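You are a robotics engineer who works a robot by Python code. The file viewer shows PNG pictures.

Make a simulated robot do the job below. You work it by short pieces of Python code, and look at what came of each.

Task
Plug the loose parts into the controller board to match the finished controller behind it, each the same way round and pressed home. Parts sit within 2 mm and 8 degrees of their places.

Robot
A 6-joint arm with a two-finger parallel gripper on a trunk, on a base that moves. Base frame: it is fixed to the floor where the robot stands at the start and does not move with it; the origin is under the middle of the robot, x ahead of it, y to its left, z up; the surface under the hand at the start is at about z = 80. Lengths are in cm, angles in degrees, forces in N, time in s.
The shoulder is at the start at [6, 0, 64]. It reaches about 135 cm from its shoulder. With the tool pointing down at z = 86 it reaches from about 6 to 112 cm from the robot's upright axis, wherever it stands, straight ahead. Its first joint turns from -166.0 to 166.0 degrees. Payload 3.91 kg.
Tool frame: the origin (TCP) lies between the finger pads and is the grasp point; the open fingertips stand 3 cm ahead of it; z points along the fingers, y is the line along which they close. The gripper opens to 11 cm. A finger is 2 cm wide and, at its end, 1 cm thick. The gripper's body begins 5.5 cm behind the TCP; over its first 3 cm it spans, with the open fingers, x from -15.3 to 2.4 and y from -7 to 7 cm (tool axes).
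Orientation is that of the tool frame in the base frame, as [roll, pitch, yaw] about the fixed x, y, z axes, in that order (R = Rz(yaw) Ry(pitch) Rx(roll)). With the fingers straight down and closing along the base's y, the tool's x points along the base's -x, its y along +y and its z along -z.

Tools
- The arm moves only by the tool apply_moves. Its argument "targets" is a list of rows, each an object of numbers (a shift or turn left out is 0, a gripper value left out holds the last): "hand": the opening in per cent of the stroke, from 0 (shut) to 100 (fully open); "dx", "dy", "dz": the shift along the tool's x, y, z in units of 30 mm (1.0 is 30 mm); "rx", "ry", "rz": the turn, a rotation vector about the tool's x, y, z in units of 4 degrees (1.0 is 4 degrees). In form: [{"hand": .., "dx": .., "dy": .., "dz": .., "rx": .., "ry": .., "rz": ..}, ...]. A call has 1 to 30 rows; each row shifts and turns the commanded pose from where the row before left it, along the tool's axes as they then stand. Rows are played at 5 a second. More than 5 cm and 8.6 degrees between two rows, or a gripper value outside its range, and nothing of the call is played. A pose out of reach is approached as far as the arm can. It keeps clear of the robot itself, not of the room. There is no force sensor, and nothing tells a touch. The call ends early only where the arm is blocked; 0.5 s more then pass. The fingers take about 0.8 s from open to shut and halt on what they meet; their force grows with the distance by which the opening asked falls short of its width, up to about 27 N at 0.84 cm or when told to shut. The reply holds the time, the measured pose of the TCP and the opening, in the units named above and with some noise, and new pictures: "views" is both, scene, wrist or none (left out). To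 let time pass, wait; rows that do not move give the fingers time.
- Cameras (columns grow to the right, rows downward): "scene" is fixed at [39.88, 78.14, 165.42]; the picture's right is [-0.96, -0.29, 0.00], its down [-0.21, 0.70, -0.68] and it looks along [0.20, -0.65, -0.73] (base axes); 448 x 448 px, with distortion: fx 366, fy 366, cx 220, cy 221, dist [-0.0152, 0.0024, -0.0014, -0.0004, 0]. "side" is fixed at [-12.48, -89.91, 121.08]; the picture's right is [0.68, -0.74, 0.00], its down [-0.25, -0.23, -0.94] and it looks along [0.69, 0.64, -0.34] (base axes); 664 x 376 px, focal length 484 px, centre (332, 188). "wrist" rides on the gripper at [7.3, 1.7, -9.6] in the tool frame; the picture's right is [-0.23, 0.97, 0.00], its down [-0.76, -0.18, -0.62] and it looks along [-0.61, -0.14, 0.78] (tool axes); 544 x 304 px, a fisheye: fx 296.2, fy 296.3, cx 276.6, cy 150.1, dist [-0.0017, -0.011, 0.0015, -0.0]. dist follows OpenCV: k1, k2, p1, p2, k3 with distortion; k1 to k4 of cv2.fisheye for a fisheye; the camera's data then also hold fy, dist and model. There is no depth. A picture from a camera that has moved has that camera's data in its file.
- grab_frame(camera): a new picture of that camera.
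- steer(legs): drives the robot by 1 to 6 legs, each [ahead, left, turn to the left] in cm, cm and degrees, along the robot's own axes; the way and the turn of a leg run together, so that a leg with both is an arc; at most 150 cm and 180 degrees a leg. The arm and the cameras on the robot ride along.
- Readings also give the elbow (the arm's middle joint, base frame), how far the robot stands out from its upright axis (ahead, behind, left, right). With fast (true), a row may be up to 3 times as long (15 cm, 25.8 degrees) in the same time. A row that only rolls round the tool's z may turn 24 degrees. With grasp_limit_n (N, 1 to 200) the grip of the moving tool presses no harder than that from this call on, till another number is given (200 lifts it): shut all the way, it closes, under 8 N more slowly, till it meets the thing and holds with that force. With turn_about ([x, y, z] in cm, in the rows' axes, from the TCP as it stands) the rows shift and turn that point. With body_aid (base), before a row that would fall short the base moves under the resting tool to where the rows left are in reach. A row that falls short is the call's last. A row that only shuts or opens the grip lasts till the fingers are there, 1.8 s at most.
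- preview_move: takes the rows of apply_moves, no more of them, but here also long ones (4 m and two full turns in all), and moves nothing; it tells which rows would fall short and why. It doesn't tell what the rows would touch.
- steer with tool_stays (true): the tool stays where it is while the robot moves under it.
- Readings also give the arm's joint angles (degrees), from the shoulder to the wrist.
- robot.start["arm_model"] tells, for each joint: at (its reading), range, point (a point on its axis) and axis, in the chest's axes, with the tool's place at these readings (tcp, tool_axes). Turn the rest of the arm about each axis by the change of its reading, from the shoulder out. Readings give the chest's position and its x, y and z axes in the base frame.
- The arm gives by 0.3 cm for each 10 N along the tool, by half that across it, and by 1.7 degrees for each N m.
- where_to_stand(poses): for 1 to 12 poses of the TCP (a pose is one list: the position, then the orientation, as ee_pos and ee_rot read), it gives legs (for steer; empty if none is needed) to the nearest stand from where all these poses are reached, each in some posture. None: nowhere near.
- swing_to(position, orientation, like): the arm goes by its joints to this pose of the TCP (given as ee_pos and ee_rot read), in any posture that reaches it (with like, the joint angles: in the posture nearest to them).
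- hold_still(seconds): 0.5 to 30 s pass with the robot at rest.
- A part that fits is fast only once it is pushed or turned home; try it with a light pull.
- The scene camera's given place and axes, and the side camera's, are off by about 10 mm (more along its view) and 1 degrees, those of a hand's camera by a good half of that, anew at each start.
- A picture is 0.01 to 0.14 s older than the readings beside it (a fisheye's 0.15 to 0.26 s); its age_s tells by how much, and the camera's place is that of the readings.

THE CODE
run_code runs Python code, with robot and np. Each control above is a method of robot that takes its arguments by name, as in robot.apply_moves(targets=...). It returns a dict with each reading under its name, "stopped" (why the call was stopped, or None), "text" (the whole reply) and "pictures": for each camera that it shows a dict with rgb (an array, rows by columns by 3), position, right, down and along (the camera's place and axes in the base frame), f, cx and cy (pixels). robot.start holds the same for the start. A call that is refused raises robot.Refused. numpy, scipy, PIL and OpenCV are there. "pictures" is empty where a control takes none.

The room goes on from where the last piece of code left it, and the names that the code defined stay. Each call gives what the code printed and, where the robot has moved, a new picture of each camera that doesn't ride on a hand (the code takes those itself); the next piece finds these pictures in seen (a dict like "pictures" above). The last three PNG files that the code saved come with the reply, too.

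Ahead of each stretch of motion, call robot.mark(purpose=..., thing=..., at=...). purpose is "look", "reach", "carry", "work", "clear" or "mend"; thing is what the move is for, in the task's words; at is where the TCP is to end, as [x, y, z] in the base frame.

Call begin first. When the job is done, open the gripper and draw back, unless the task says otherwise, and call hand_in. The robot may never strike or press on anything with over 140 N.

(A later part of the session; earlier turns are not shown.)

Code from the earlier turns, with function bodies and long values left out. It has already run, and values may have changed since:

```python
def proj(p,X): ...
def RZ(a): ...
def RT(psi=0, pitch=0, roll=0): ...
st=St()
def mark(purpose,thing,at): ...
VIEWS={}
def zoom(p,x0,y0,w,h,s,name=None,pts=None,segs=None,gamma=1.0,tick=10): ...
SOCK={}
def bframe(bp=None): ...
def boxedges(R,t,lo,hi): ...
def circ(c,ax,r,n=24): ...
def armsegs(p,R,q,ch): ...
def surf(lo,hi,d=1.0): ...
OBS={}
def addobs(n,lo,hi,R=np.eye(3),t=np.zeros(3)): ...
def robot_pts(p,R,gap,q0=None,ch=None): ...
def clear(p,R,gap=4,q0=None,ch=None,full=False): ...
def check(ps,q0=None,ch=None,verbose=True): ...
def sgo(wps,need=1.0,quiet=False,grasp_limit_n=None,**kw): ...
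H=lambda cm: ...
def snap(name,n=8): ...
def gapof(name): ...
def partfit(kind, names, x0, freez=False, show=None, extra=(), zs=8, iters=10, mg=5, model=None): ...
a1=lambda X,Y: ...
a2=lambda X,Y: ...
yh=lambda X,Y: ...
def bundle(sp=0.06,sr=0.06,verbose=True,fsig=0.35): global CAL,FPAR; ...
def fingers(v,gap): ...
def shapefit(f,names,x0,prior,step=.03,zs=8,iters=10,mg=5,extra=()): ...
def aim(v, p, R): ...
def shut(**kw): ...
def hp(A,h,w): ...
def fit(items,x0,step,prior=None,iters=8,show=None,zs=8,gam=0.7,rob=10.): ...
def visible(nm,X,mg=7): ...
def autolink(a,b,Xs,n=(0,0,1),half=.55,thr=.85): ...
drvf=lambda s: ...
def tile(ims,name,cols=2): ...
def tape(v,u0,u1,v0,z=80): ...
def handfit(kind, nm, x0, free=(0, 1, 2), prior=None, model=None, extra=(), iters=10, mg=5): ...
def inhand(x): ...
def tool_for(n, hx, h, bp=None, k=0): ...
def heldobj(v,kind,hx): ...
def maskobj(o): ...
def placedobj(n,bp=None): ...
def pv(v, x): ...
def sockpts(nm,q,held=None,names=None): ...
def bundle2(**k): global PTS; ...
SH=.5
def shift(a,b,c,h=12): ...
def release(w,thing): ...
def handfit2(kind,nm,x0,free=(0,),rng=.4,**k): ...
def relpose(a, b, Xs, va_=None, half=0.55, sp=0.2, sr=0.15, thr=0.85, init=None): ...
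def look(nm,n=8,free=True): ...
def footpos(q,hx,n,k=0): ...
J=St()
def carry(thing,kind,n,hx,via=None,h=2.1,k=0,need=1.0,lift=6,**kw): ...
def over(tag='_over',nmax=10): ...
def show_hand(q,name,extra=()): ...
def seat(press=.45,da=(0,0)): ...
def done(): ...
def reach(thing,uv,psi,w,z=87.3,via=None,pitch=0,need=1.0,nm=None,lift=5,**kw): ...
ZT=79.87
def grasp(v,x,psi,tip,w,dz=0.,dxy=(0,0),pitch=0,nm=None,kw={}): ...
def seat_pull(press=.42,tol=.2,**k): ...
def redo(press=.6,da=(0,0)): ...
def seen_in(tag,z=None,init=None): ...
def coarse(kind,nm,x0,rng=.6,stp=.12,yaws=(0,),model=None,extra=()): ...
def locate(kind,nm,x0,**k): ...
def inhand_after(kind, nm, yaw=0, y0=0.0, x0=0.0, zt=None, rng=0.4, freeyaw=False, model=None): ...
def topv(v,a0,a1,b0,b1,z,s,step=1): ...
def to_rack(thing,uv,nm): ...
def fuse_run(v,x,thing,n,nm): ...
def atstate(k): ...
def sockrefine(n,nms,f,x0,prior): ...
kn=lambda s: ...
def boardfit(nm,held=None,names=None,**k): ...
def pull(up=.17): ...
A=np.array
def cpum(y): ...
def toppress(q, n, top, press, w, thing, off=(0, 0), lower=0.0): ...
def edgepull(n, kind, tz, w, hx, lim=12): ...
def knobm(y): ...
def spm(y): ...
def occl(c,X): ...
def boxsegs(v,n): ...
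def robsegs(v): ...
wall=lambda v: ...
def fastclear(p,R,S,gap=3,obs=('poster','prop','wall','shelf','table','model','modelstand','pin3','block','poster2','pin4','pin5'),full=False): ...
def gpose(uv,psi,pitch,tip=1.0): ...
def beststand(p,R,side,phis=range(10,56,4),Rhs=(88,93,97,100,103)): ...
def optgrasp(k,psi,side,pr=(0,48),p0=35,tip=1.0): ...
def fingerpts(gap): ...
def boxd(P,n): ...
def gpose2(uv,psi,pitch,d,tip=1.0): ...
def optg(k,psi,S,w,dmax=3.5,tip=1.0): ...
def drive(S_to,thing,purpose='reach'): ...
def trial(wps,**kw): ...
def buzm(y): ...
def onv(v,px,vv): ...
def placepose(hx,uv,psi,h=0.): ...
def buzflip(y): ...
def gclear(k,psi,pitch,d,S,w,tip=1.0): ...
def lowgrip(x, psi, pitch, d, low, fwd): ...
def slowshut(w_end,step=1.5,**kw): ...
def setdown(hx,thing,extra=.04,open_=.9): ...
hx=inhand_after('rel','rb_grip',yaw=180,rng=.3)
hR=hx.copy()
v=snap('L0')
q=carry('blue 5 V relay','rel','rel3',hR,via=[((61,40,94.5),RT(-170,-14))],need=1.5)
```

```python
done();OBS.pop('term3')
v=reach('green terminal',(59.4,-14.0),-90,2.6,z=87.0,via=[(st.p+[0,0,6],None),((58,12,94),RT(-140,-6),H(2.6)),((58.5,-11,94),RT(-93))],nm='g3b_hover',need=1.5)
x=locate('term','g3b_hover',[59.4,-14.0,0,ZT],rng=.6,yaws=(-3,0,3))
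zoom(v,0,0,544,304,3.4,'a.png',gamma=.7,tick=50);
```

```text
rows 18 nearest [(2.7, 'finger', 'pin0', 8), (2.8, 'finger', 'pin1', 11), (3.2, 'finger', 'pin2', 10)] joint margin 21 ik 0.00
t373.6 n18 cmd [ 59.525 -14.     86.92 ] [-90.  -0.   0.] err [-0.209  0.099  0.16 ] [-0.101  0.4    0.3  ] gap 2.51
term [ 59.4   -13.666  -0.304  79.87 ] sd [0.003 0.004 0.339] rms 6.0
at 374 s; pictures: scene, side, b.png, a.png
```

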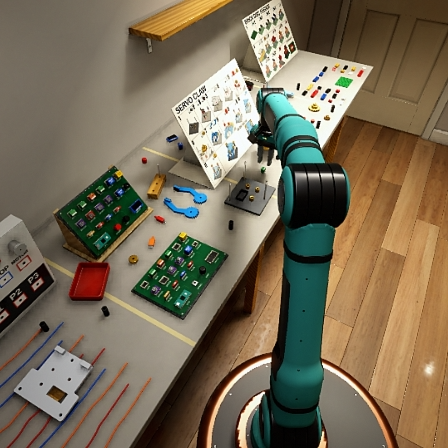

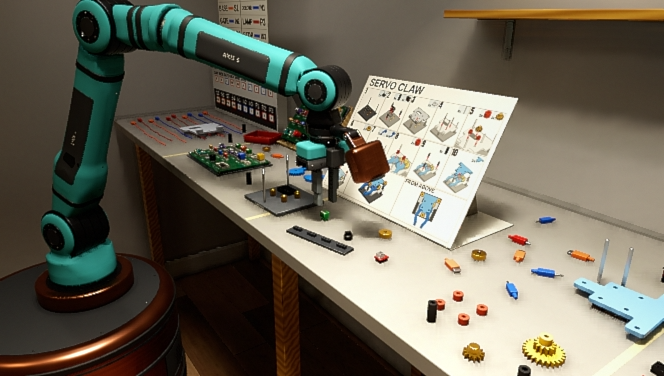

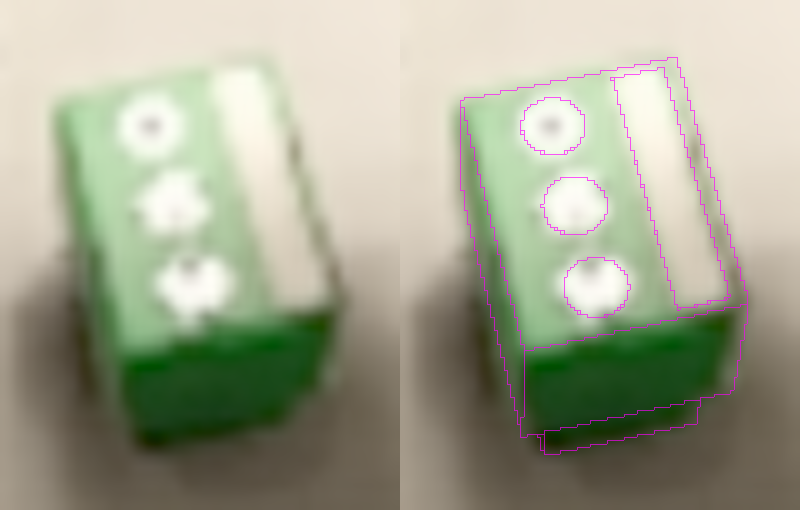

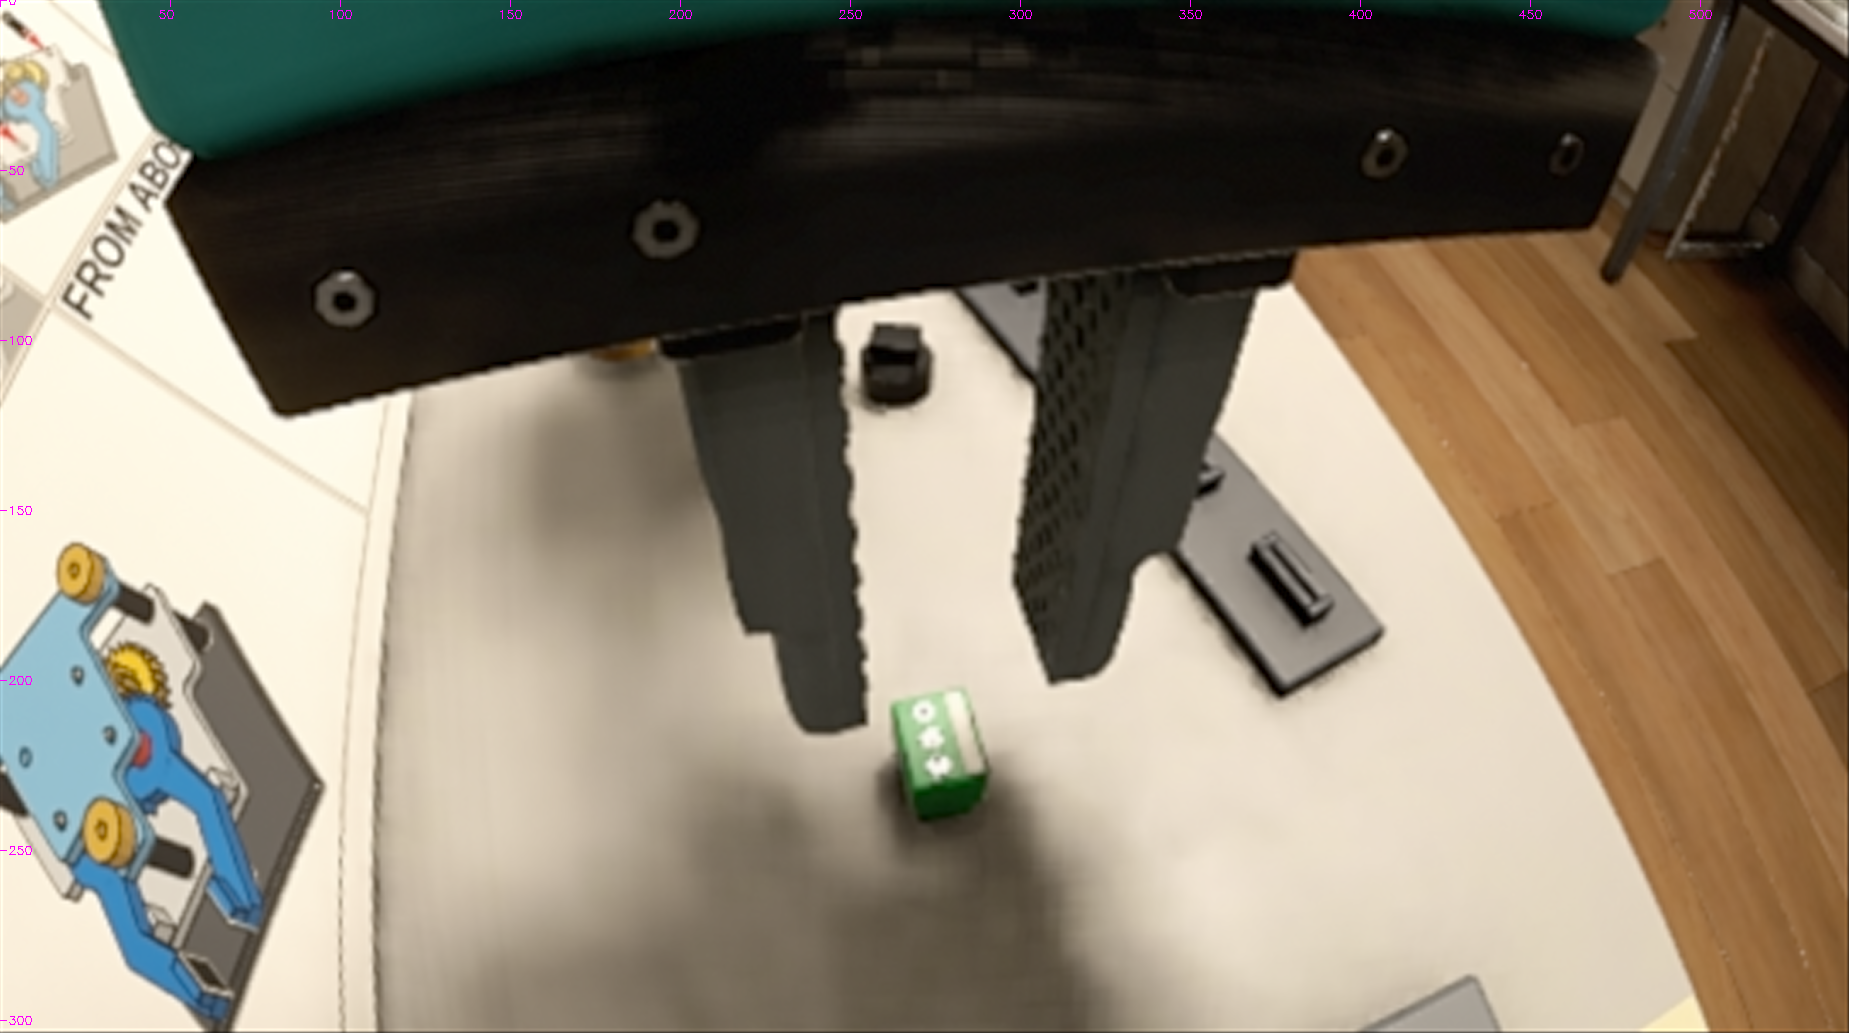

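```python
v=grasp(v,x,x[2]-90,1.05,2.2,nm='g3b_grip')
hx=inhand_after('term','g3b_grip',yaw=90,rng=.3)
q=carry('green terminal','term','out1',hx,via=[(st.p+[0,0,7],None),((58.5,-10,95.3),RT(-90)),((59,12,95.3),RT(-90))],need=1.5)
h2=handfit('term',J.nm,J.hx,free=(0,1))
```

```text
t376.1 n1 cmd [ 59.557 -13.652  83.885] [-90.577  -0.057  -0.448] err [-0.078  0.093  0.045] [0.247 0.546 0.278] gap 1.18
in hand [ 0.05   0.    90.     4.049 -0.057] slide [0.049] tips over foot 1.05 rms 5.4 gap 1.18
rows 21 nearest [(2.5, 'finger', 'strip', 0), (4.1, 'finger', 'pin0', 7), (4.6, 'finger', 'pin1', 4)] joint margin 26 ik 0.00
t381.3 n21 cmd [66.591 46.998 87.316] [-90.149  -0.057   0.   ] err [-0.012  0.309  0.124] [ 0.144  0.4   -0.05 ] gap 1.18
board 8 [ 0.061  0.1    0.113  0.13  -0.426  0.092] sd [0.005 0.006 0.01  0.036 0.036 0.023] rms 6.8
gap 1.18 seen-cmd [-0.082  0.183  0.183]
foot vs socket (a,b,h) [0.033 0.202 2.202] yaw,pitch,roll [0.022 0.142 0.265]
in hand [ 0.061  0.019 90.     4.049 -0.057] sd [0.003 0.004] rms 6.6
at 382 s; pictures: scene, side, c.png, b.png, a.png
```

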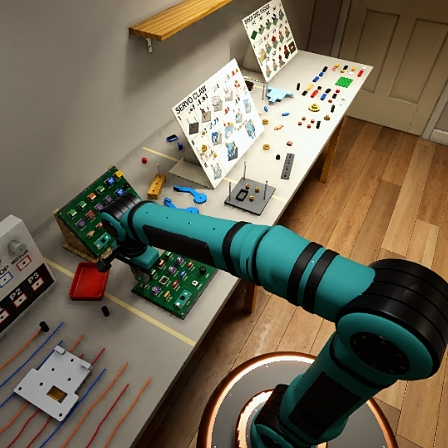

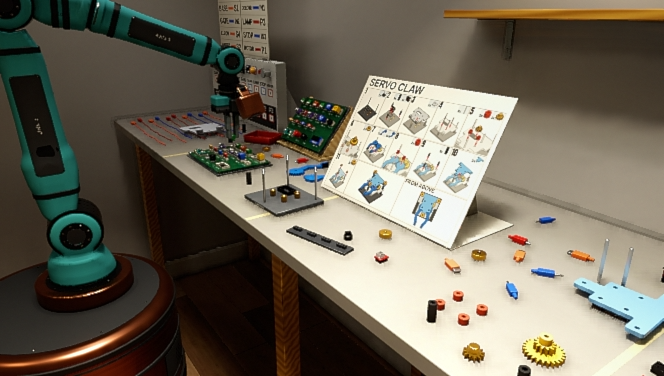

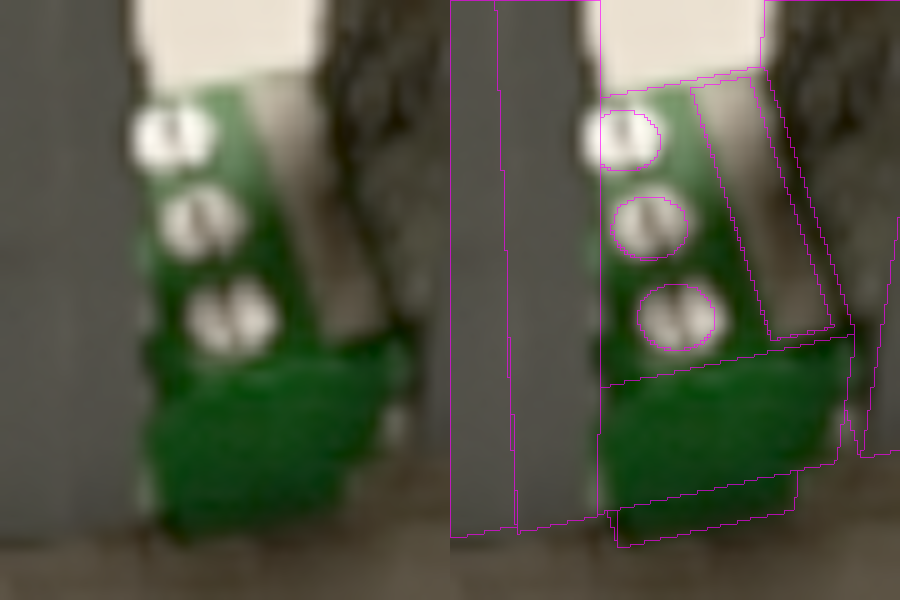

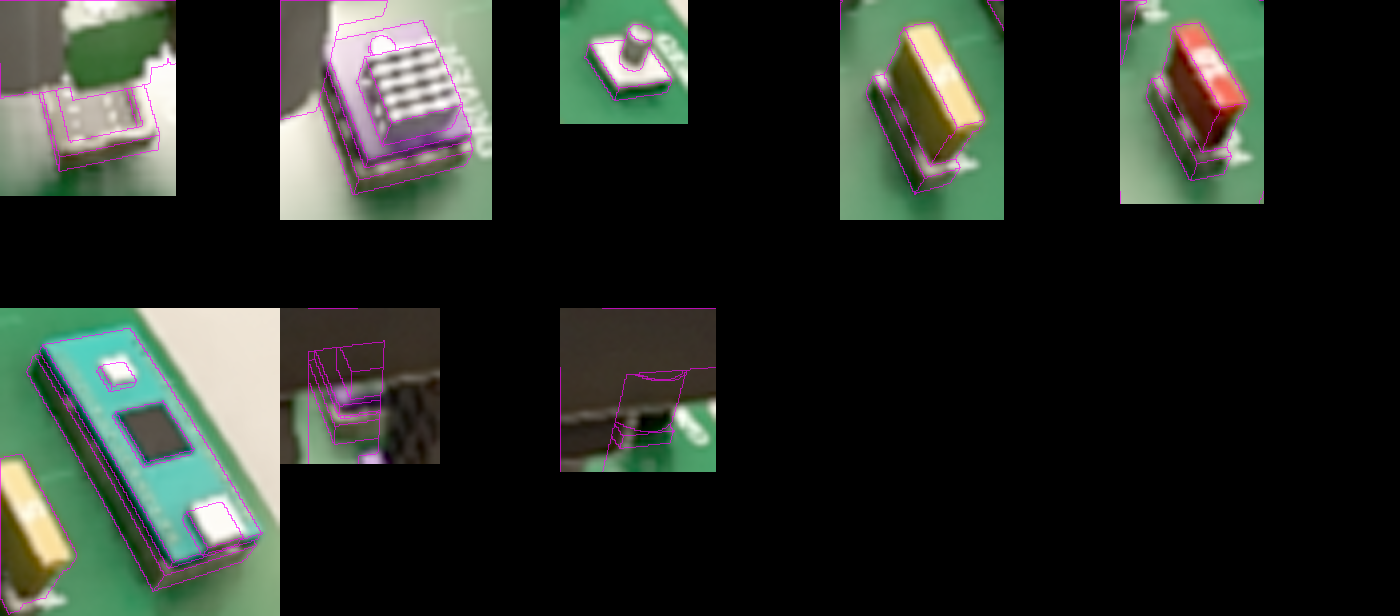

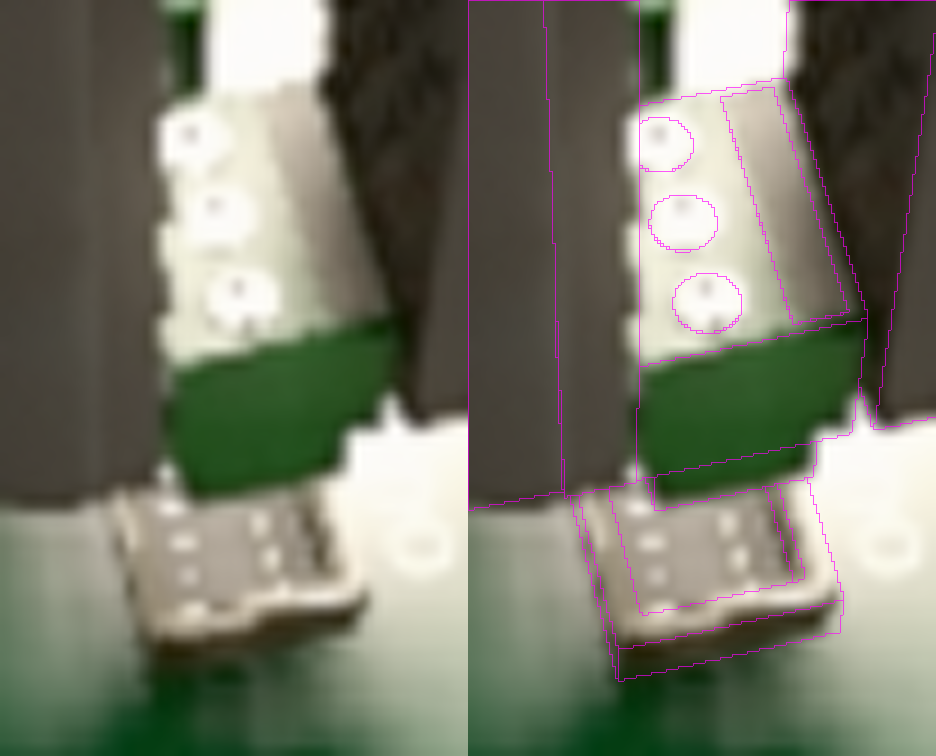

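```python
J.hx[0]=.06
seat_pull(.52)
```

```text
t383.7 n8 cmd [66.548 46.824 84.624] [-90.17    0.208  -0.142] err [-0.082  0.243  0.676] [ 0.008  0.142 -0.03 ] gap 1.18
foot vs socket (a,b,h) [0.081 0.05  0.133] yaw,pitch,roll [ 0.026 -0.39   0.202]
give [0.054 0.036 0.623] by readings 0.50 rms 6.7 gap 1.18 tool over board 4.182
foot vs socket (a,b,h) [0.112 0.064 0.22 ] yaw,pitch,roll [-0.084 -0.508  0.181]
give [ 0.076  0.051 -0.083] by readings -0.25 rms 6.7 gap 1.18 tool over board 4.269
rose by 0.087 picture shift None
at 386 s; pictures: scene, side, a.png, c.png
```

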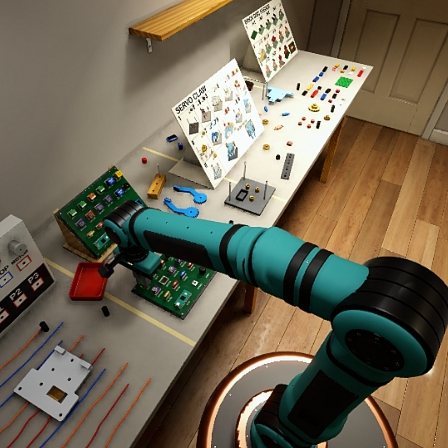

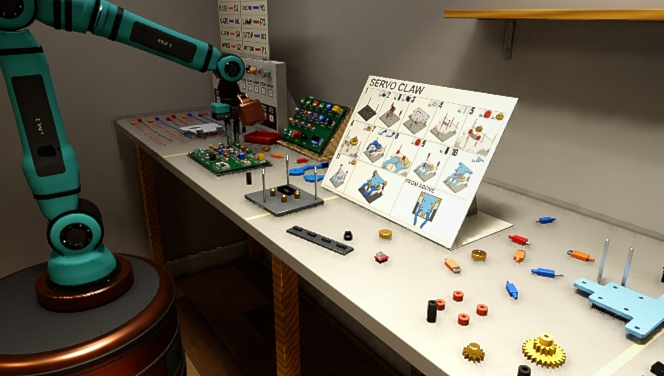

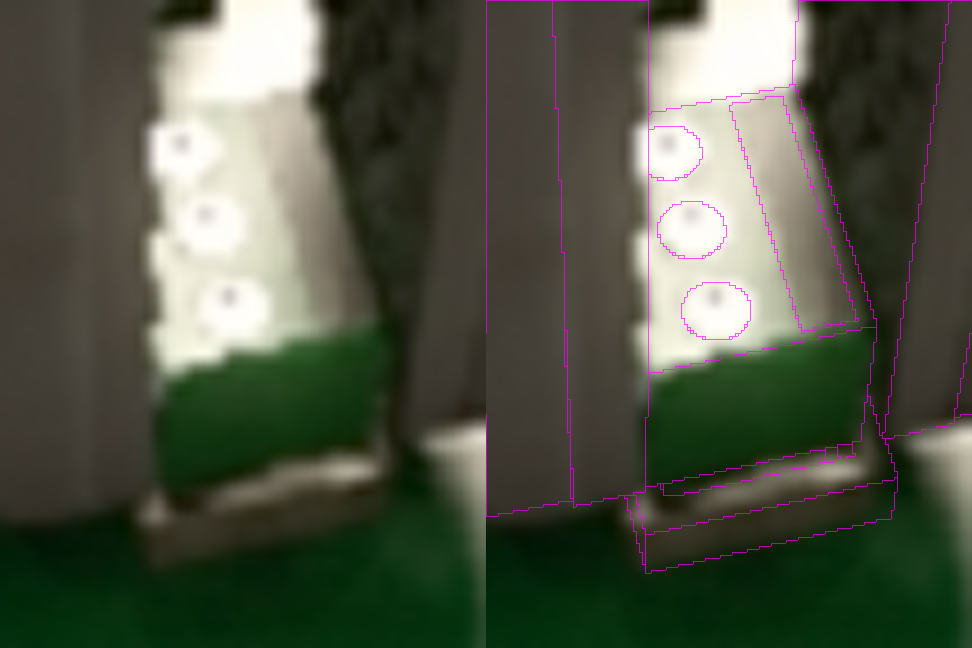

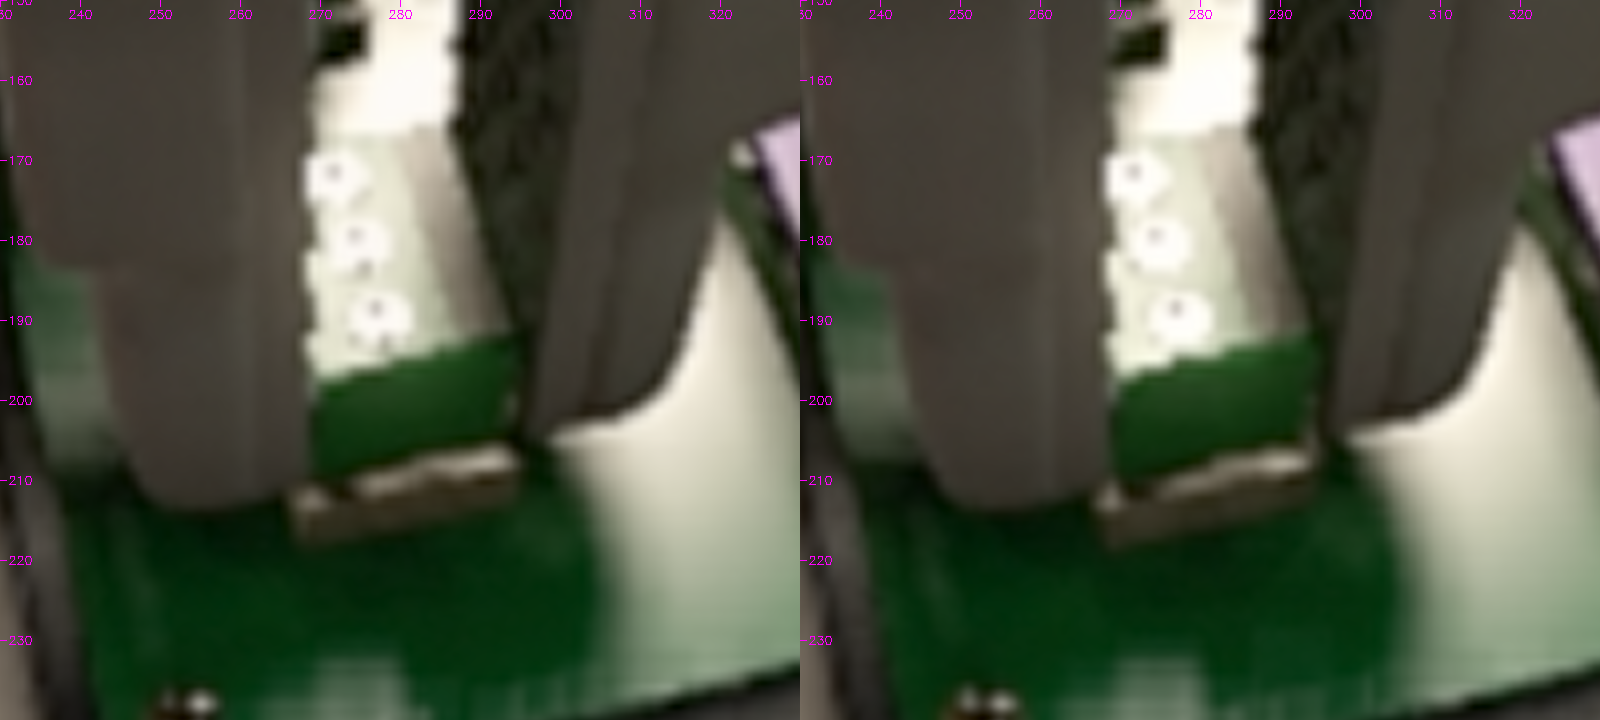

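```python
q0=J.qi;Rb_,tb=bframe()
for n in('drv1','fuse1','cpu','fuse2','speed'):
    c=proj(q0,tb+Rb_@[*SOCK[n][:2],SH])[0];e=proj(dict(q0,position=q0['position']+[0,0,.1]),tb+Rb_@[*SOCK[n][:2],SH])[0]-c
    try: print(n,np.round(c),shift('out1_in','out1_pull',c,12),'for 1 mm rise',np.round(e,2))
    except Exception as ex: print(n,c,ex)
print(shift('out1_in','out1_pull',(252,240),8),shift('out1_in','out1_pull',(281,212),9))
a=VIEWS['out1_in']['rgb'];b=VIEWS['out1_pull']['rgb']
tile([zoom(a,200,100,300,204,3),zoom(b,200,100,300,204,3),zoom(128+3*(a-b),200,100,300,204,3)],'a.png')
tile([zoom(VIEWS[k],255,160,55,70,11,gamma=.6) for k in('out1_in','out1_pull','out4_in')],'b.png',cols=3)
```

```text
drv1 [343. 181.] (np.float64(0.25), np.float64(0.0), 0.96) for 1 mm rise [-0.35  0.98]
fuse1 [398. 167.] (np.float64(-0.25), np.float64(0.0), 0.98) for 1 mm rise [-0.54  0.98]
cpu [433. 139.] (np.float64(-0.25), np.float64(0.5), 0.99) for 1 mm rise [-0.55  0.96]
fuse2 [372. 123.] (np.float64(-0.25), np.float64(0.25), 0.97) for 1 mm rise [-0.36  1.04]
speed [394.  85.] (np.float64(-0.25), np.float64(0.5), 0.98) for 1 mm rise [-0.33  0.98]
(np.float64(0.0), np.float64(0.0), 0.97) (np.float64(0.75), np.float64(0.0), 0.98)
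at 386 s; pictures: a.png, b.png
```

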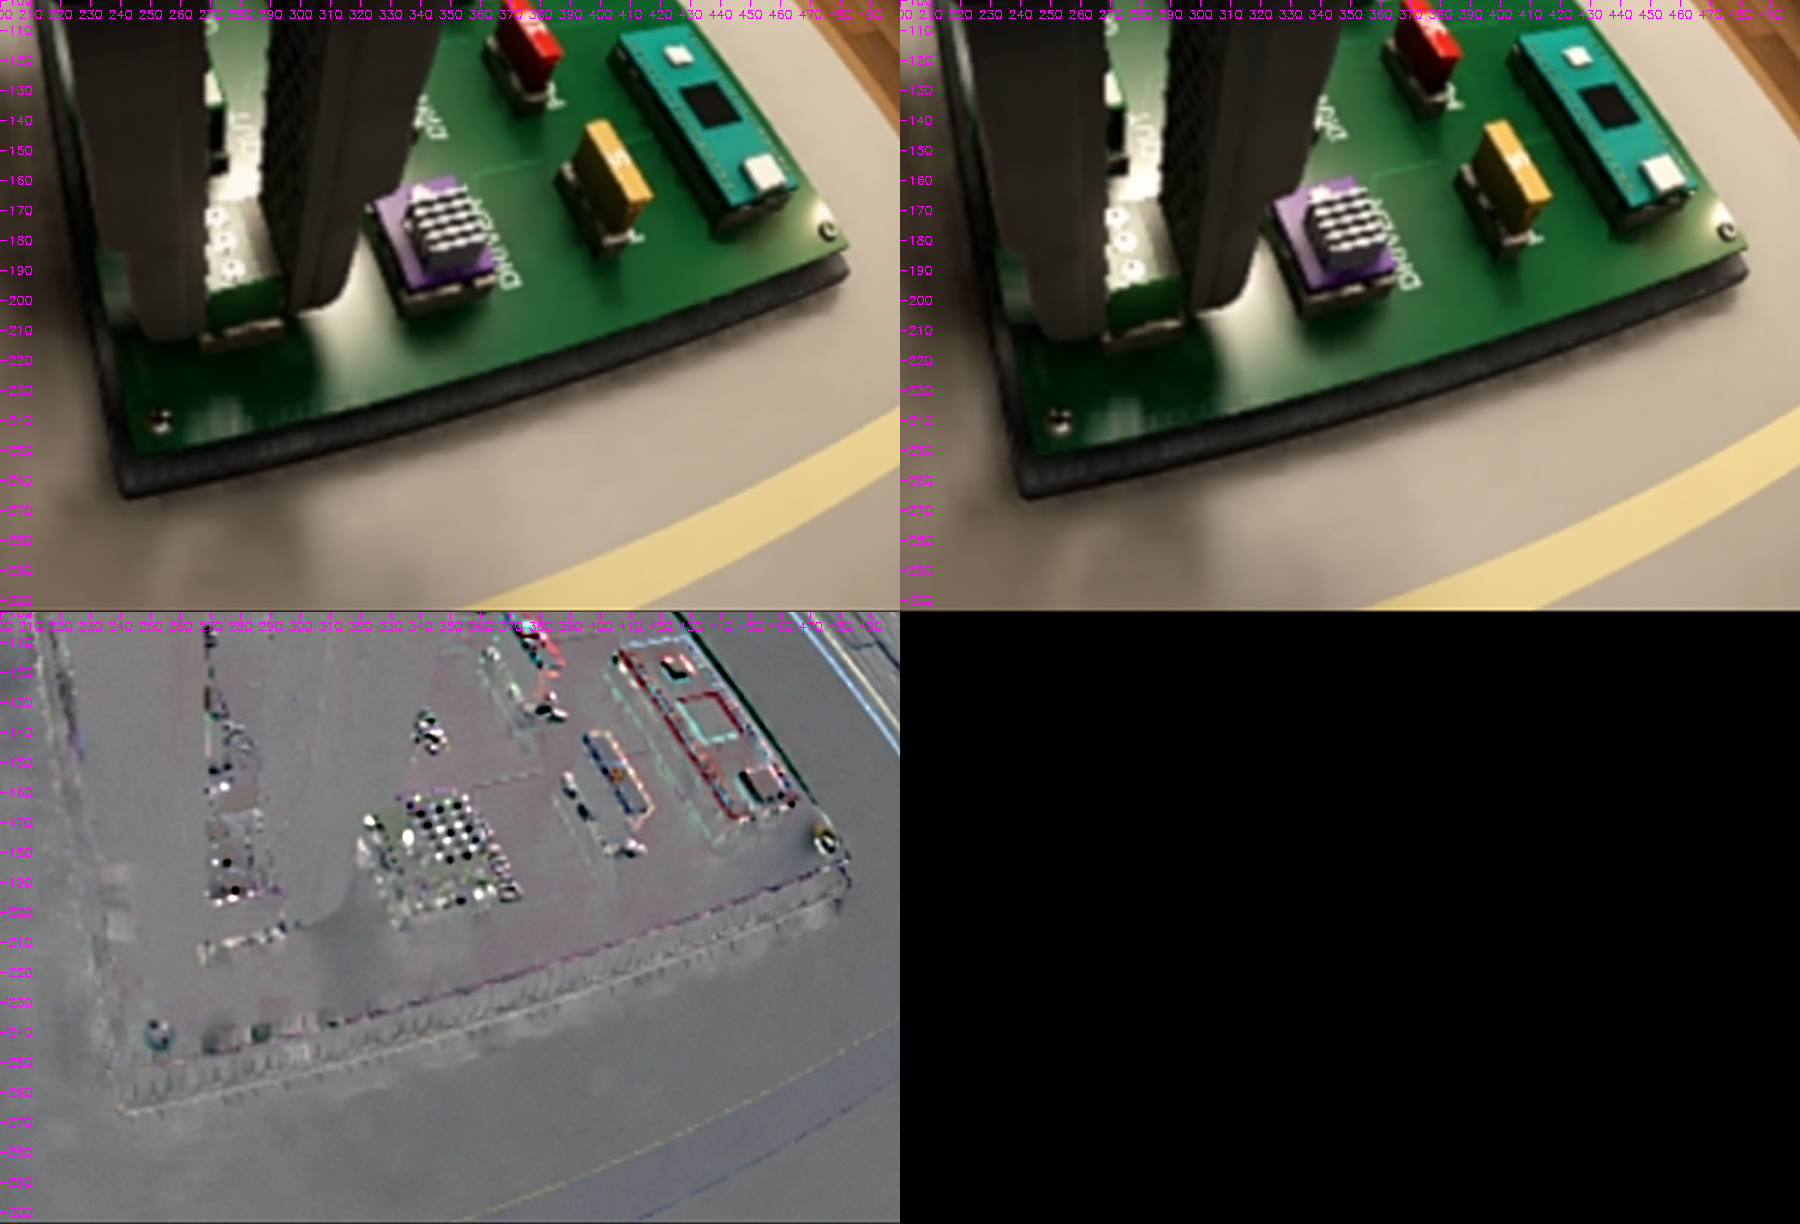

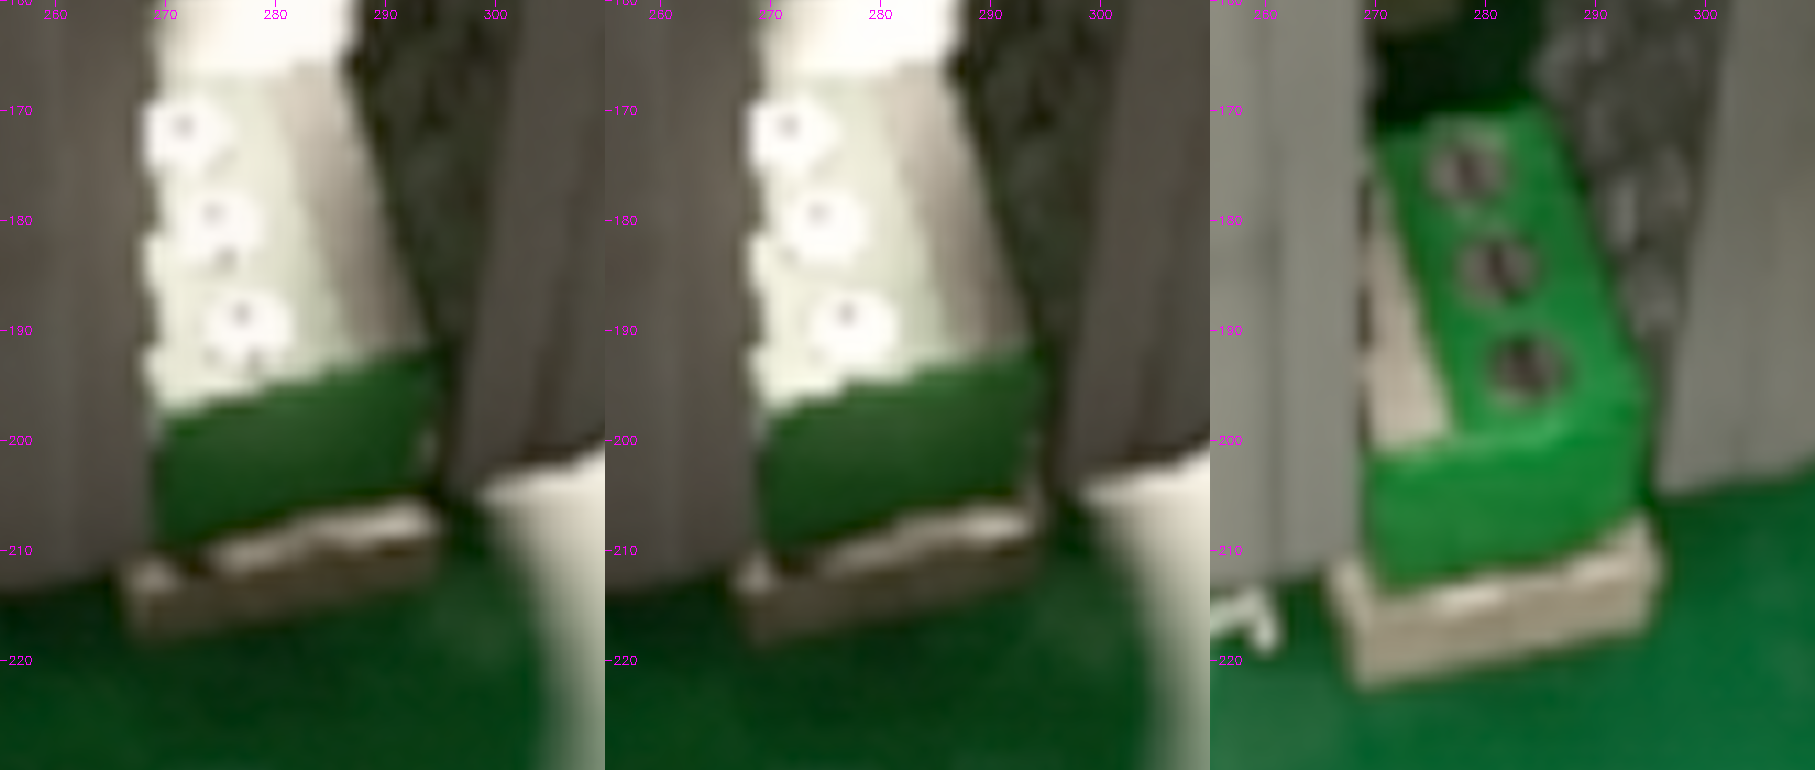

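```python
done();OBS.pop('drvR')
dxy=(RZ(89.4)@[0,.3,0])[:2]
v=reach('red driver',A([57.5,-34.2])+dxy,-.6,2.6,z=86.5,via=[(st.p+[0,0,6],None),((58.5,14,94),RT(-65),H(2.6)),((57.5,-14,94),RT(-25))],nm='drb_hover',need=1.5)
x=locate('drv','drb_hover',[57.5,-34.2,89.4,ZT],rng=.6,yaws=(-3,0,3))
zoom(v,0,0,544,304,3.4,'a.png',gamma=.7,tick=50);
```

```text
rows 25 nearest [(2.6, 'finger', 'pin0', 11), (3.0, 'brown', 'prop', 20), (3.3, 'finger', 'pin1', 14)] joint margin 26 ik 0.00
t391.8 n25 cmd [ 57.325 -34.197  86.42 ] [-0.6 -0.   0. ] err [-0.018  0.168 -0.02 ] [ 0.007  0.6   -0.2  ] gap 2.55
drv [ 57.431 -34.168  90.214  79.87 ] sd [0.004 0.005 0.301] rms 6.7
at 392 s; pictures: scene, side, b.png, a.png
```

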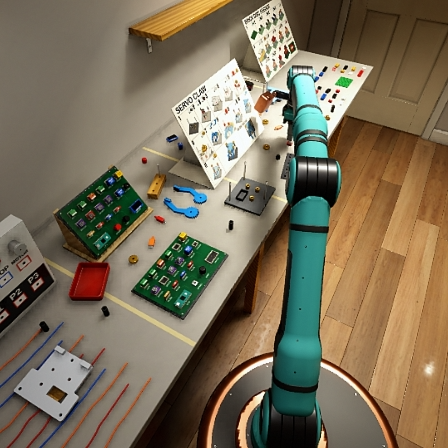

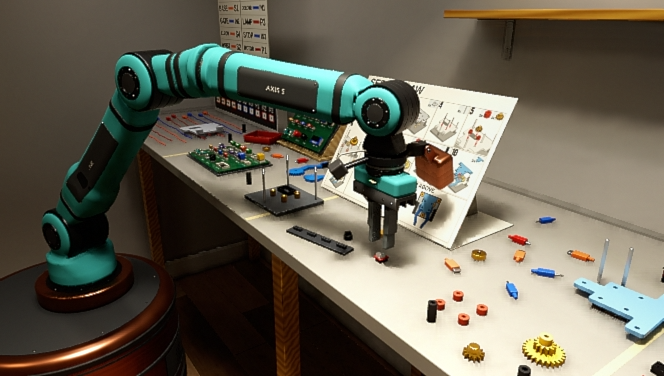

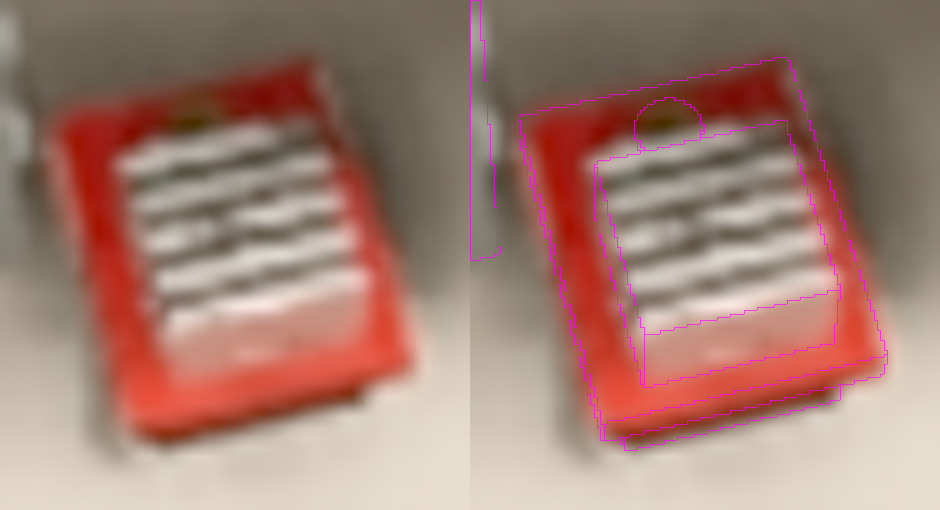

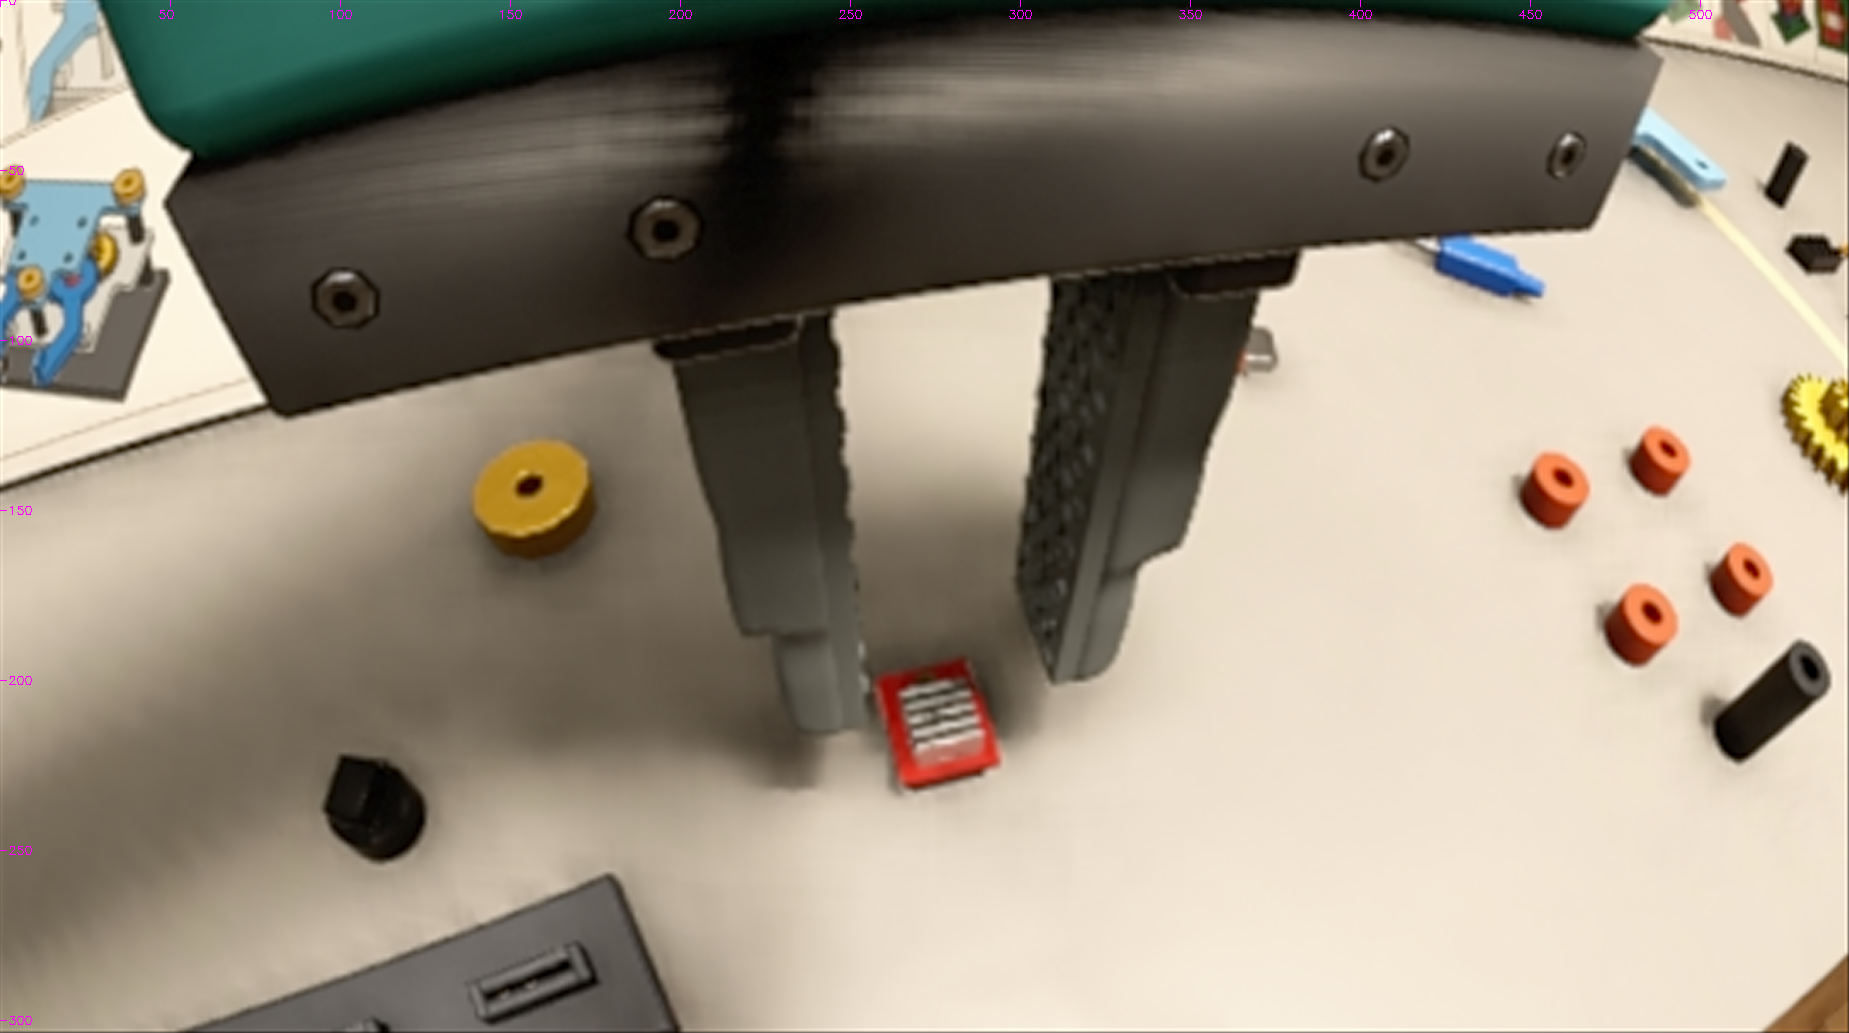

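```python
v=grasp(v,x,x[2]-90,1.12,2.2,dxy=(RZ(x[2])@[0,.3,0])[:2],nm='drb_grip')
hx=inhand_after('drv','drb_grip',yaw=90,x0=.3,rng=.3)
q=carry('red driver','drv','drv2',hx,via=[(st.p+[0,0,6],None),((57.5,-14,95.3),RT(-25)),((58.5,12,95.3),RT(-65))],need=1.5)
h2=handfit('drv',J.nm,J.hx,free=(0,1))
```

```text
t394.1 n1 cmd [ 57.237 -34.213  83.934] [ 0.426  0.483 -0.02 ] err [-0.118  0.062  0.036] [0.078 0.184 0.274] gap 1.0
in hand [ 0.287  0.    90.     4.096  0.483] slide [0.296] tips over foot 1.09 rms 6.5 gap 1.0
rows 24 nearest [(3.2, 'brown', 'poster', 0), (3.2, 'brown', 'prop', 2), (4.2, 'finger', 'pin0', 11)] joint margin 24 ik 0.00
t399.9 n24 cmd [62.883 43.583 87.36 ] [-90.149   0.483   0.   ] err [-0.123  0.243  0.14 ] [ 0.085  0.5   -0.055] gap 1.0
board 10 [ 0.01   0.086  0.027  0.204 -0.34   0.104] sd [0.003 0.003 0.004 0.026 0.023 0.013] rms 6.4
gap 1.0 seen-cmd [-0.155  0.132  0.107]
foot vs socket (a,b,h) [-0.037  0.156  2.125] yaw,pitch,roll [0.204 0.112 0.331]
in hand [ 0.308  0.027 90.     4.096  0.483] sd [0.003 0.007] rms 7.8
at 400 s; pictures: scene, side, c.png, b.png, a.png
```

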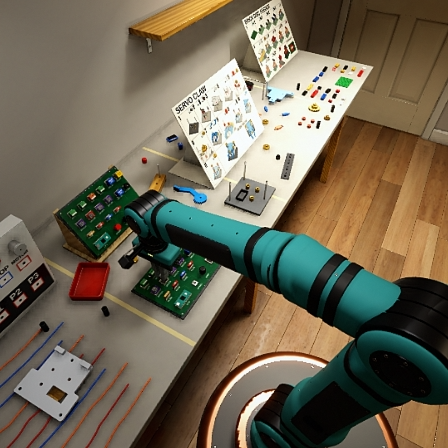

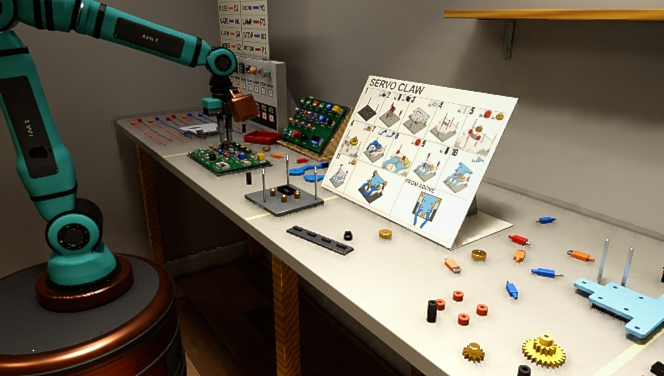

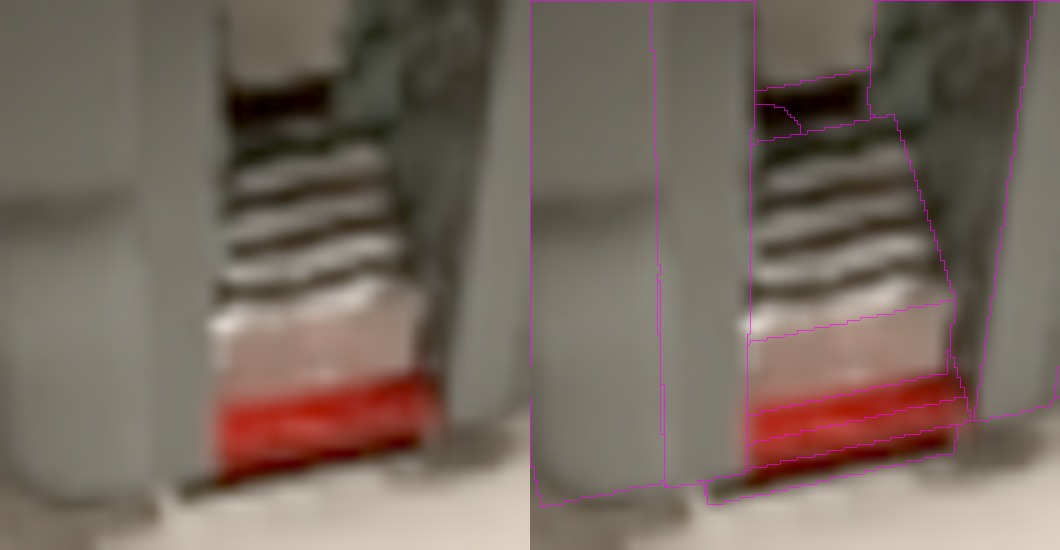

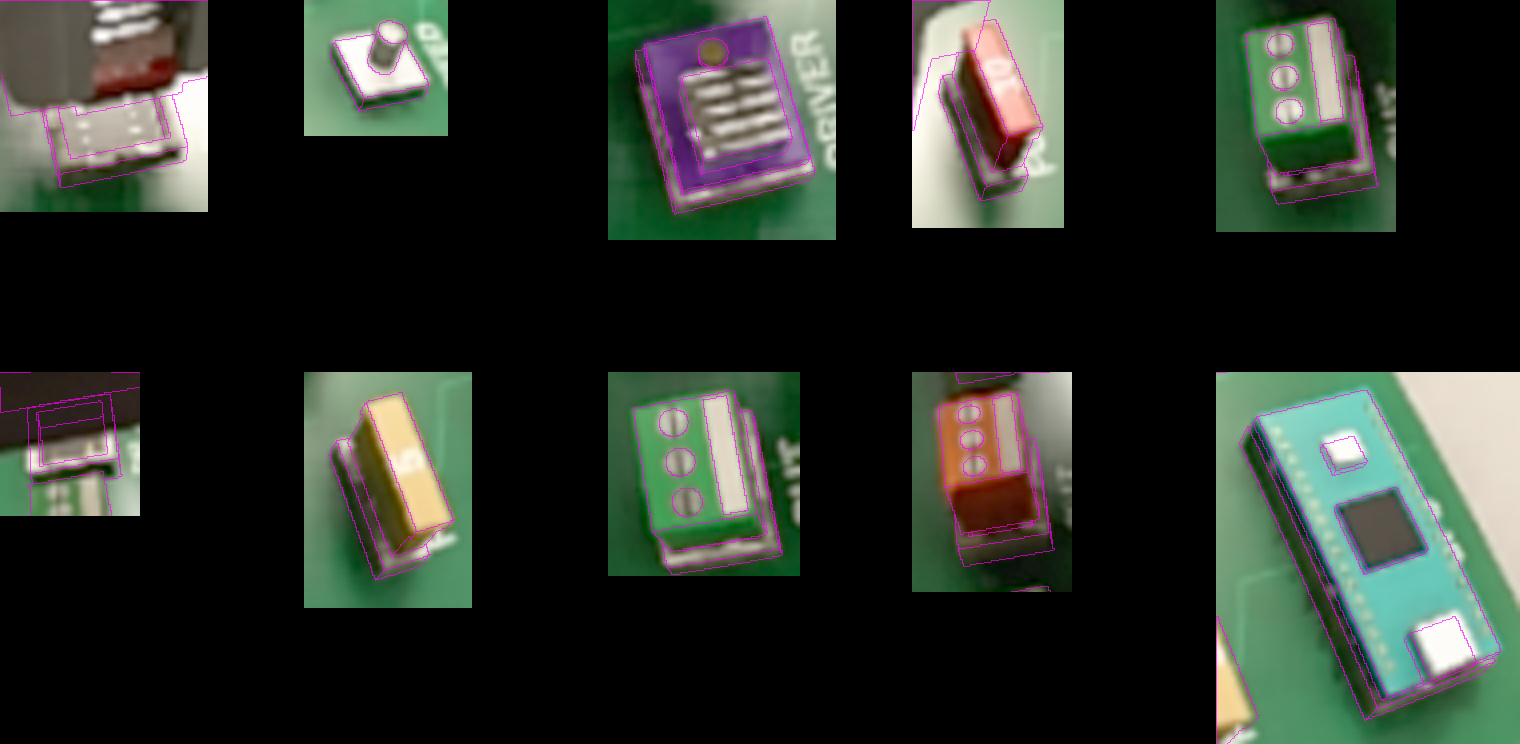

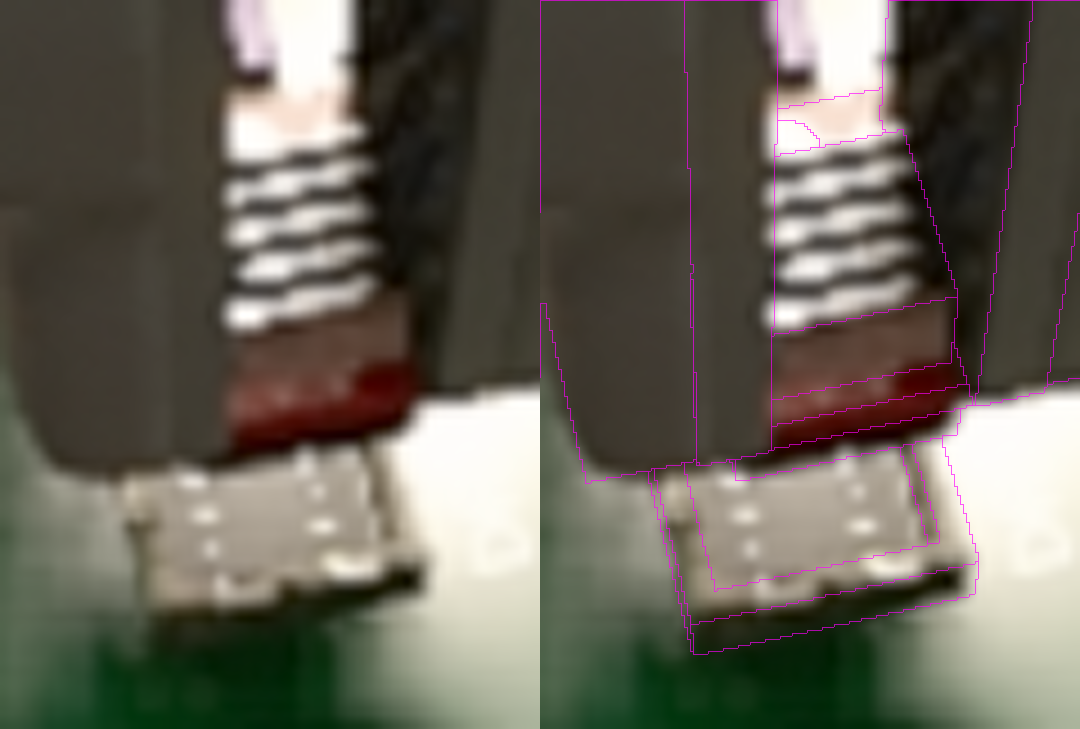

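```python
def shifts(n=None):
    n=n or J.n;q0=J.qi;Rb_,tb=bframe();o=[]
    for m in SOCK:
        X=tb+Rb_@[*SOCK[m][:2],SH];c=proj(q0,X)[0]
        if m!=n and 30<c[0]<510 and 125<c[1]<284 and visible(n+'_in',X,8):
            e=proj(dict(q0,position=q0['position']+[0,0,.1]),X)[0]-c;s=shift(n+'_in',n+'_pull',c,10);o.append((m,float(s[0]),float(s[1]),np.round(e,1).tolist()))
    print(o)
J.hx[0]=.298
seat_pull(.52);shifts()
```

```text
t402.3 n8 cmd [62.913 43.462 84.743] [-90.352   0.814  -0.113] err [-0.107  0.241  0.627] [0.015 0.213 0.351] gap 1.0
foot vs socket (a,b,h) [-0.001  0.001  0.018] yaw,pitch,roll [ 0.199 -0.232 -0.022]
give [-0.019  0.003  0.508] by readings 0.55 rms 6.1 gap 1.0 tool over board 4.111
foot vs socket (a,b,h) [0.003 0.005 0.034] yaw,pitch,roll [ 0.218 -0.152 -0.014]
give [-0.009  0.006 -0.154] by readings -0.16 rms 6.1 gap 1.0 tool over board 4.127
rose by 0.016 picture shift [0.12 0.  ]
[('out1', 0.25, 0.0, [0.3, 0.6]), ('drv1', -0.5, 0.25, [-0.2, 0.7]), ('fuse1', 0.0, 0.0, [-0.6, 0.8]), ('out2', 0.25, -0.25, [0.3, 0.9]), ('fuse2', 0.0, 0.0, [-0.3, 1.0]), ('out3', 0.0, 0.0, [0.3, 1.1]), ('cpu', 0.0, 0.25, [-0.7, 0.9])]
at 404 s; pictures: scene, side, a.png, c.png
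```

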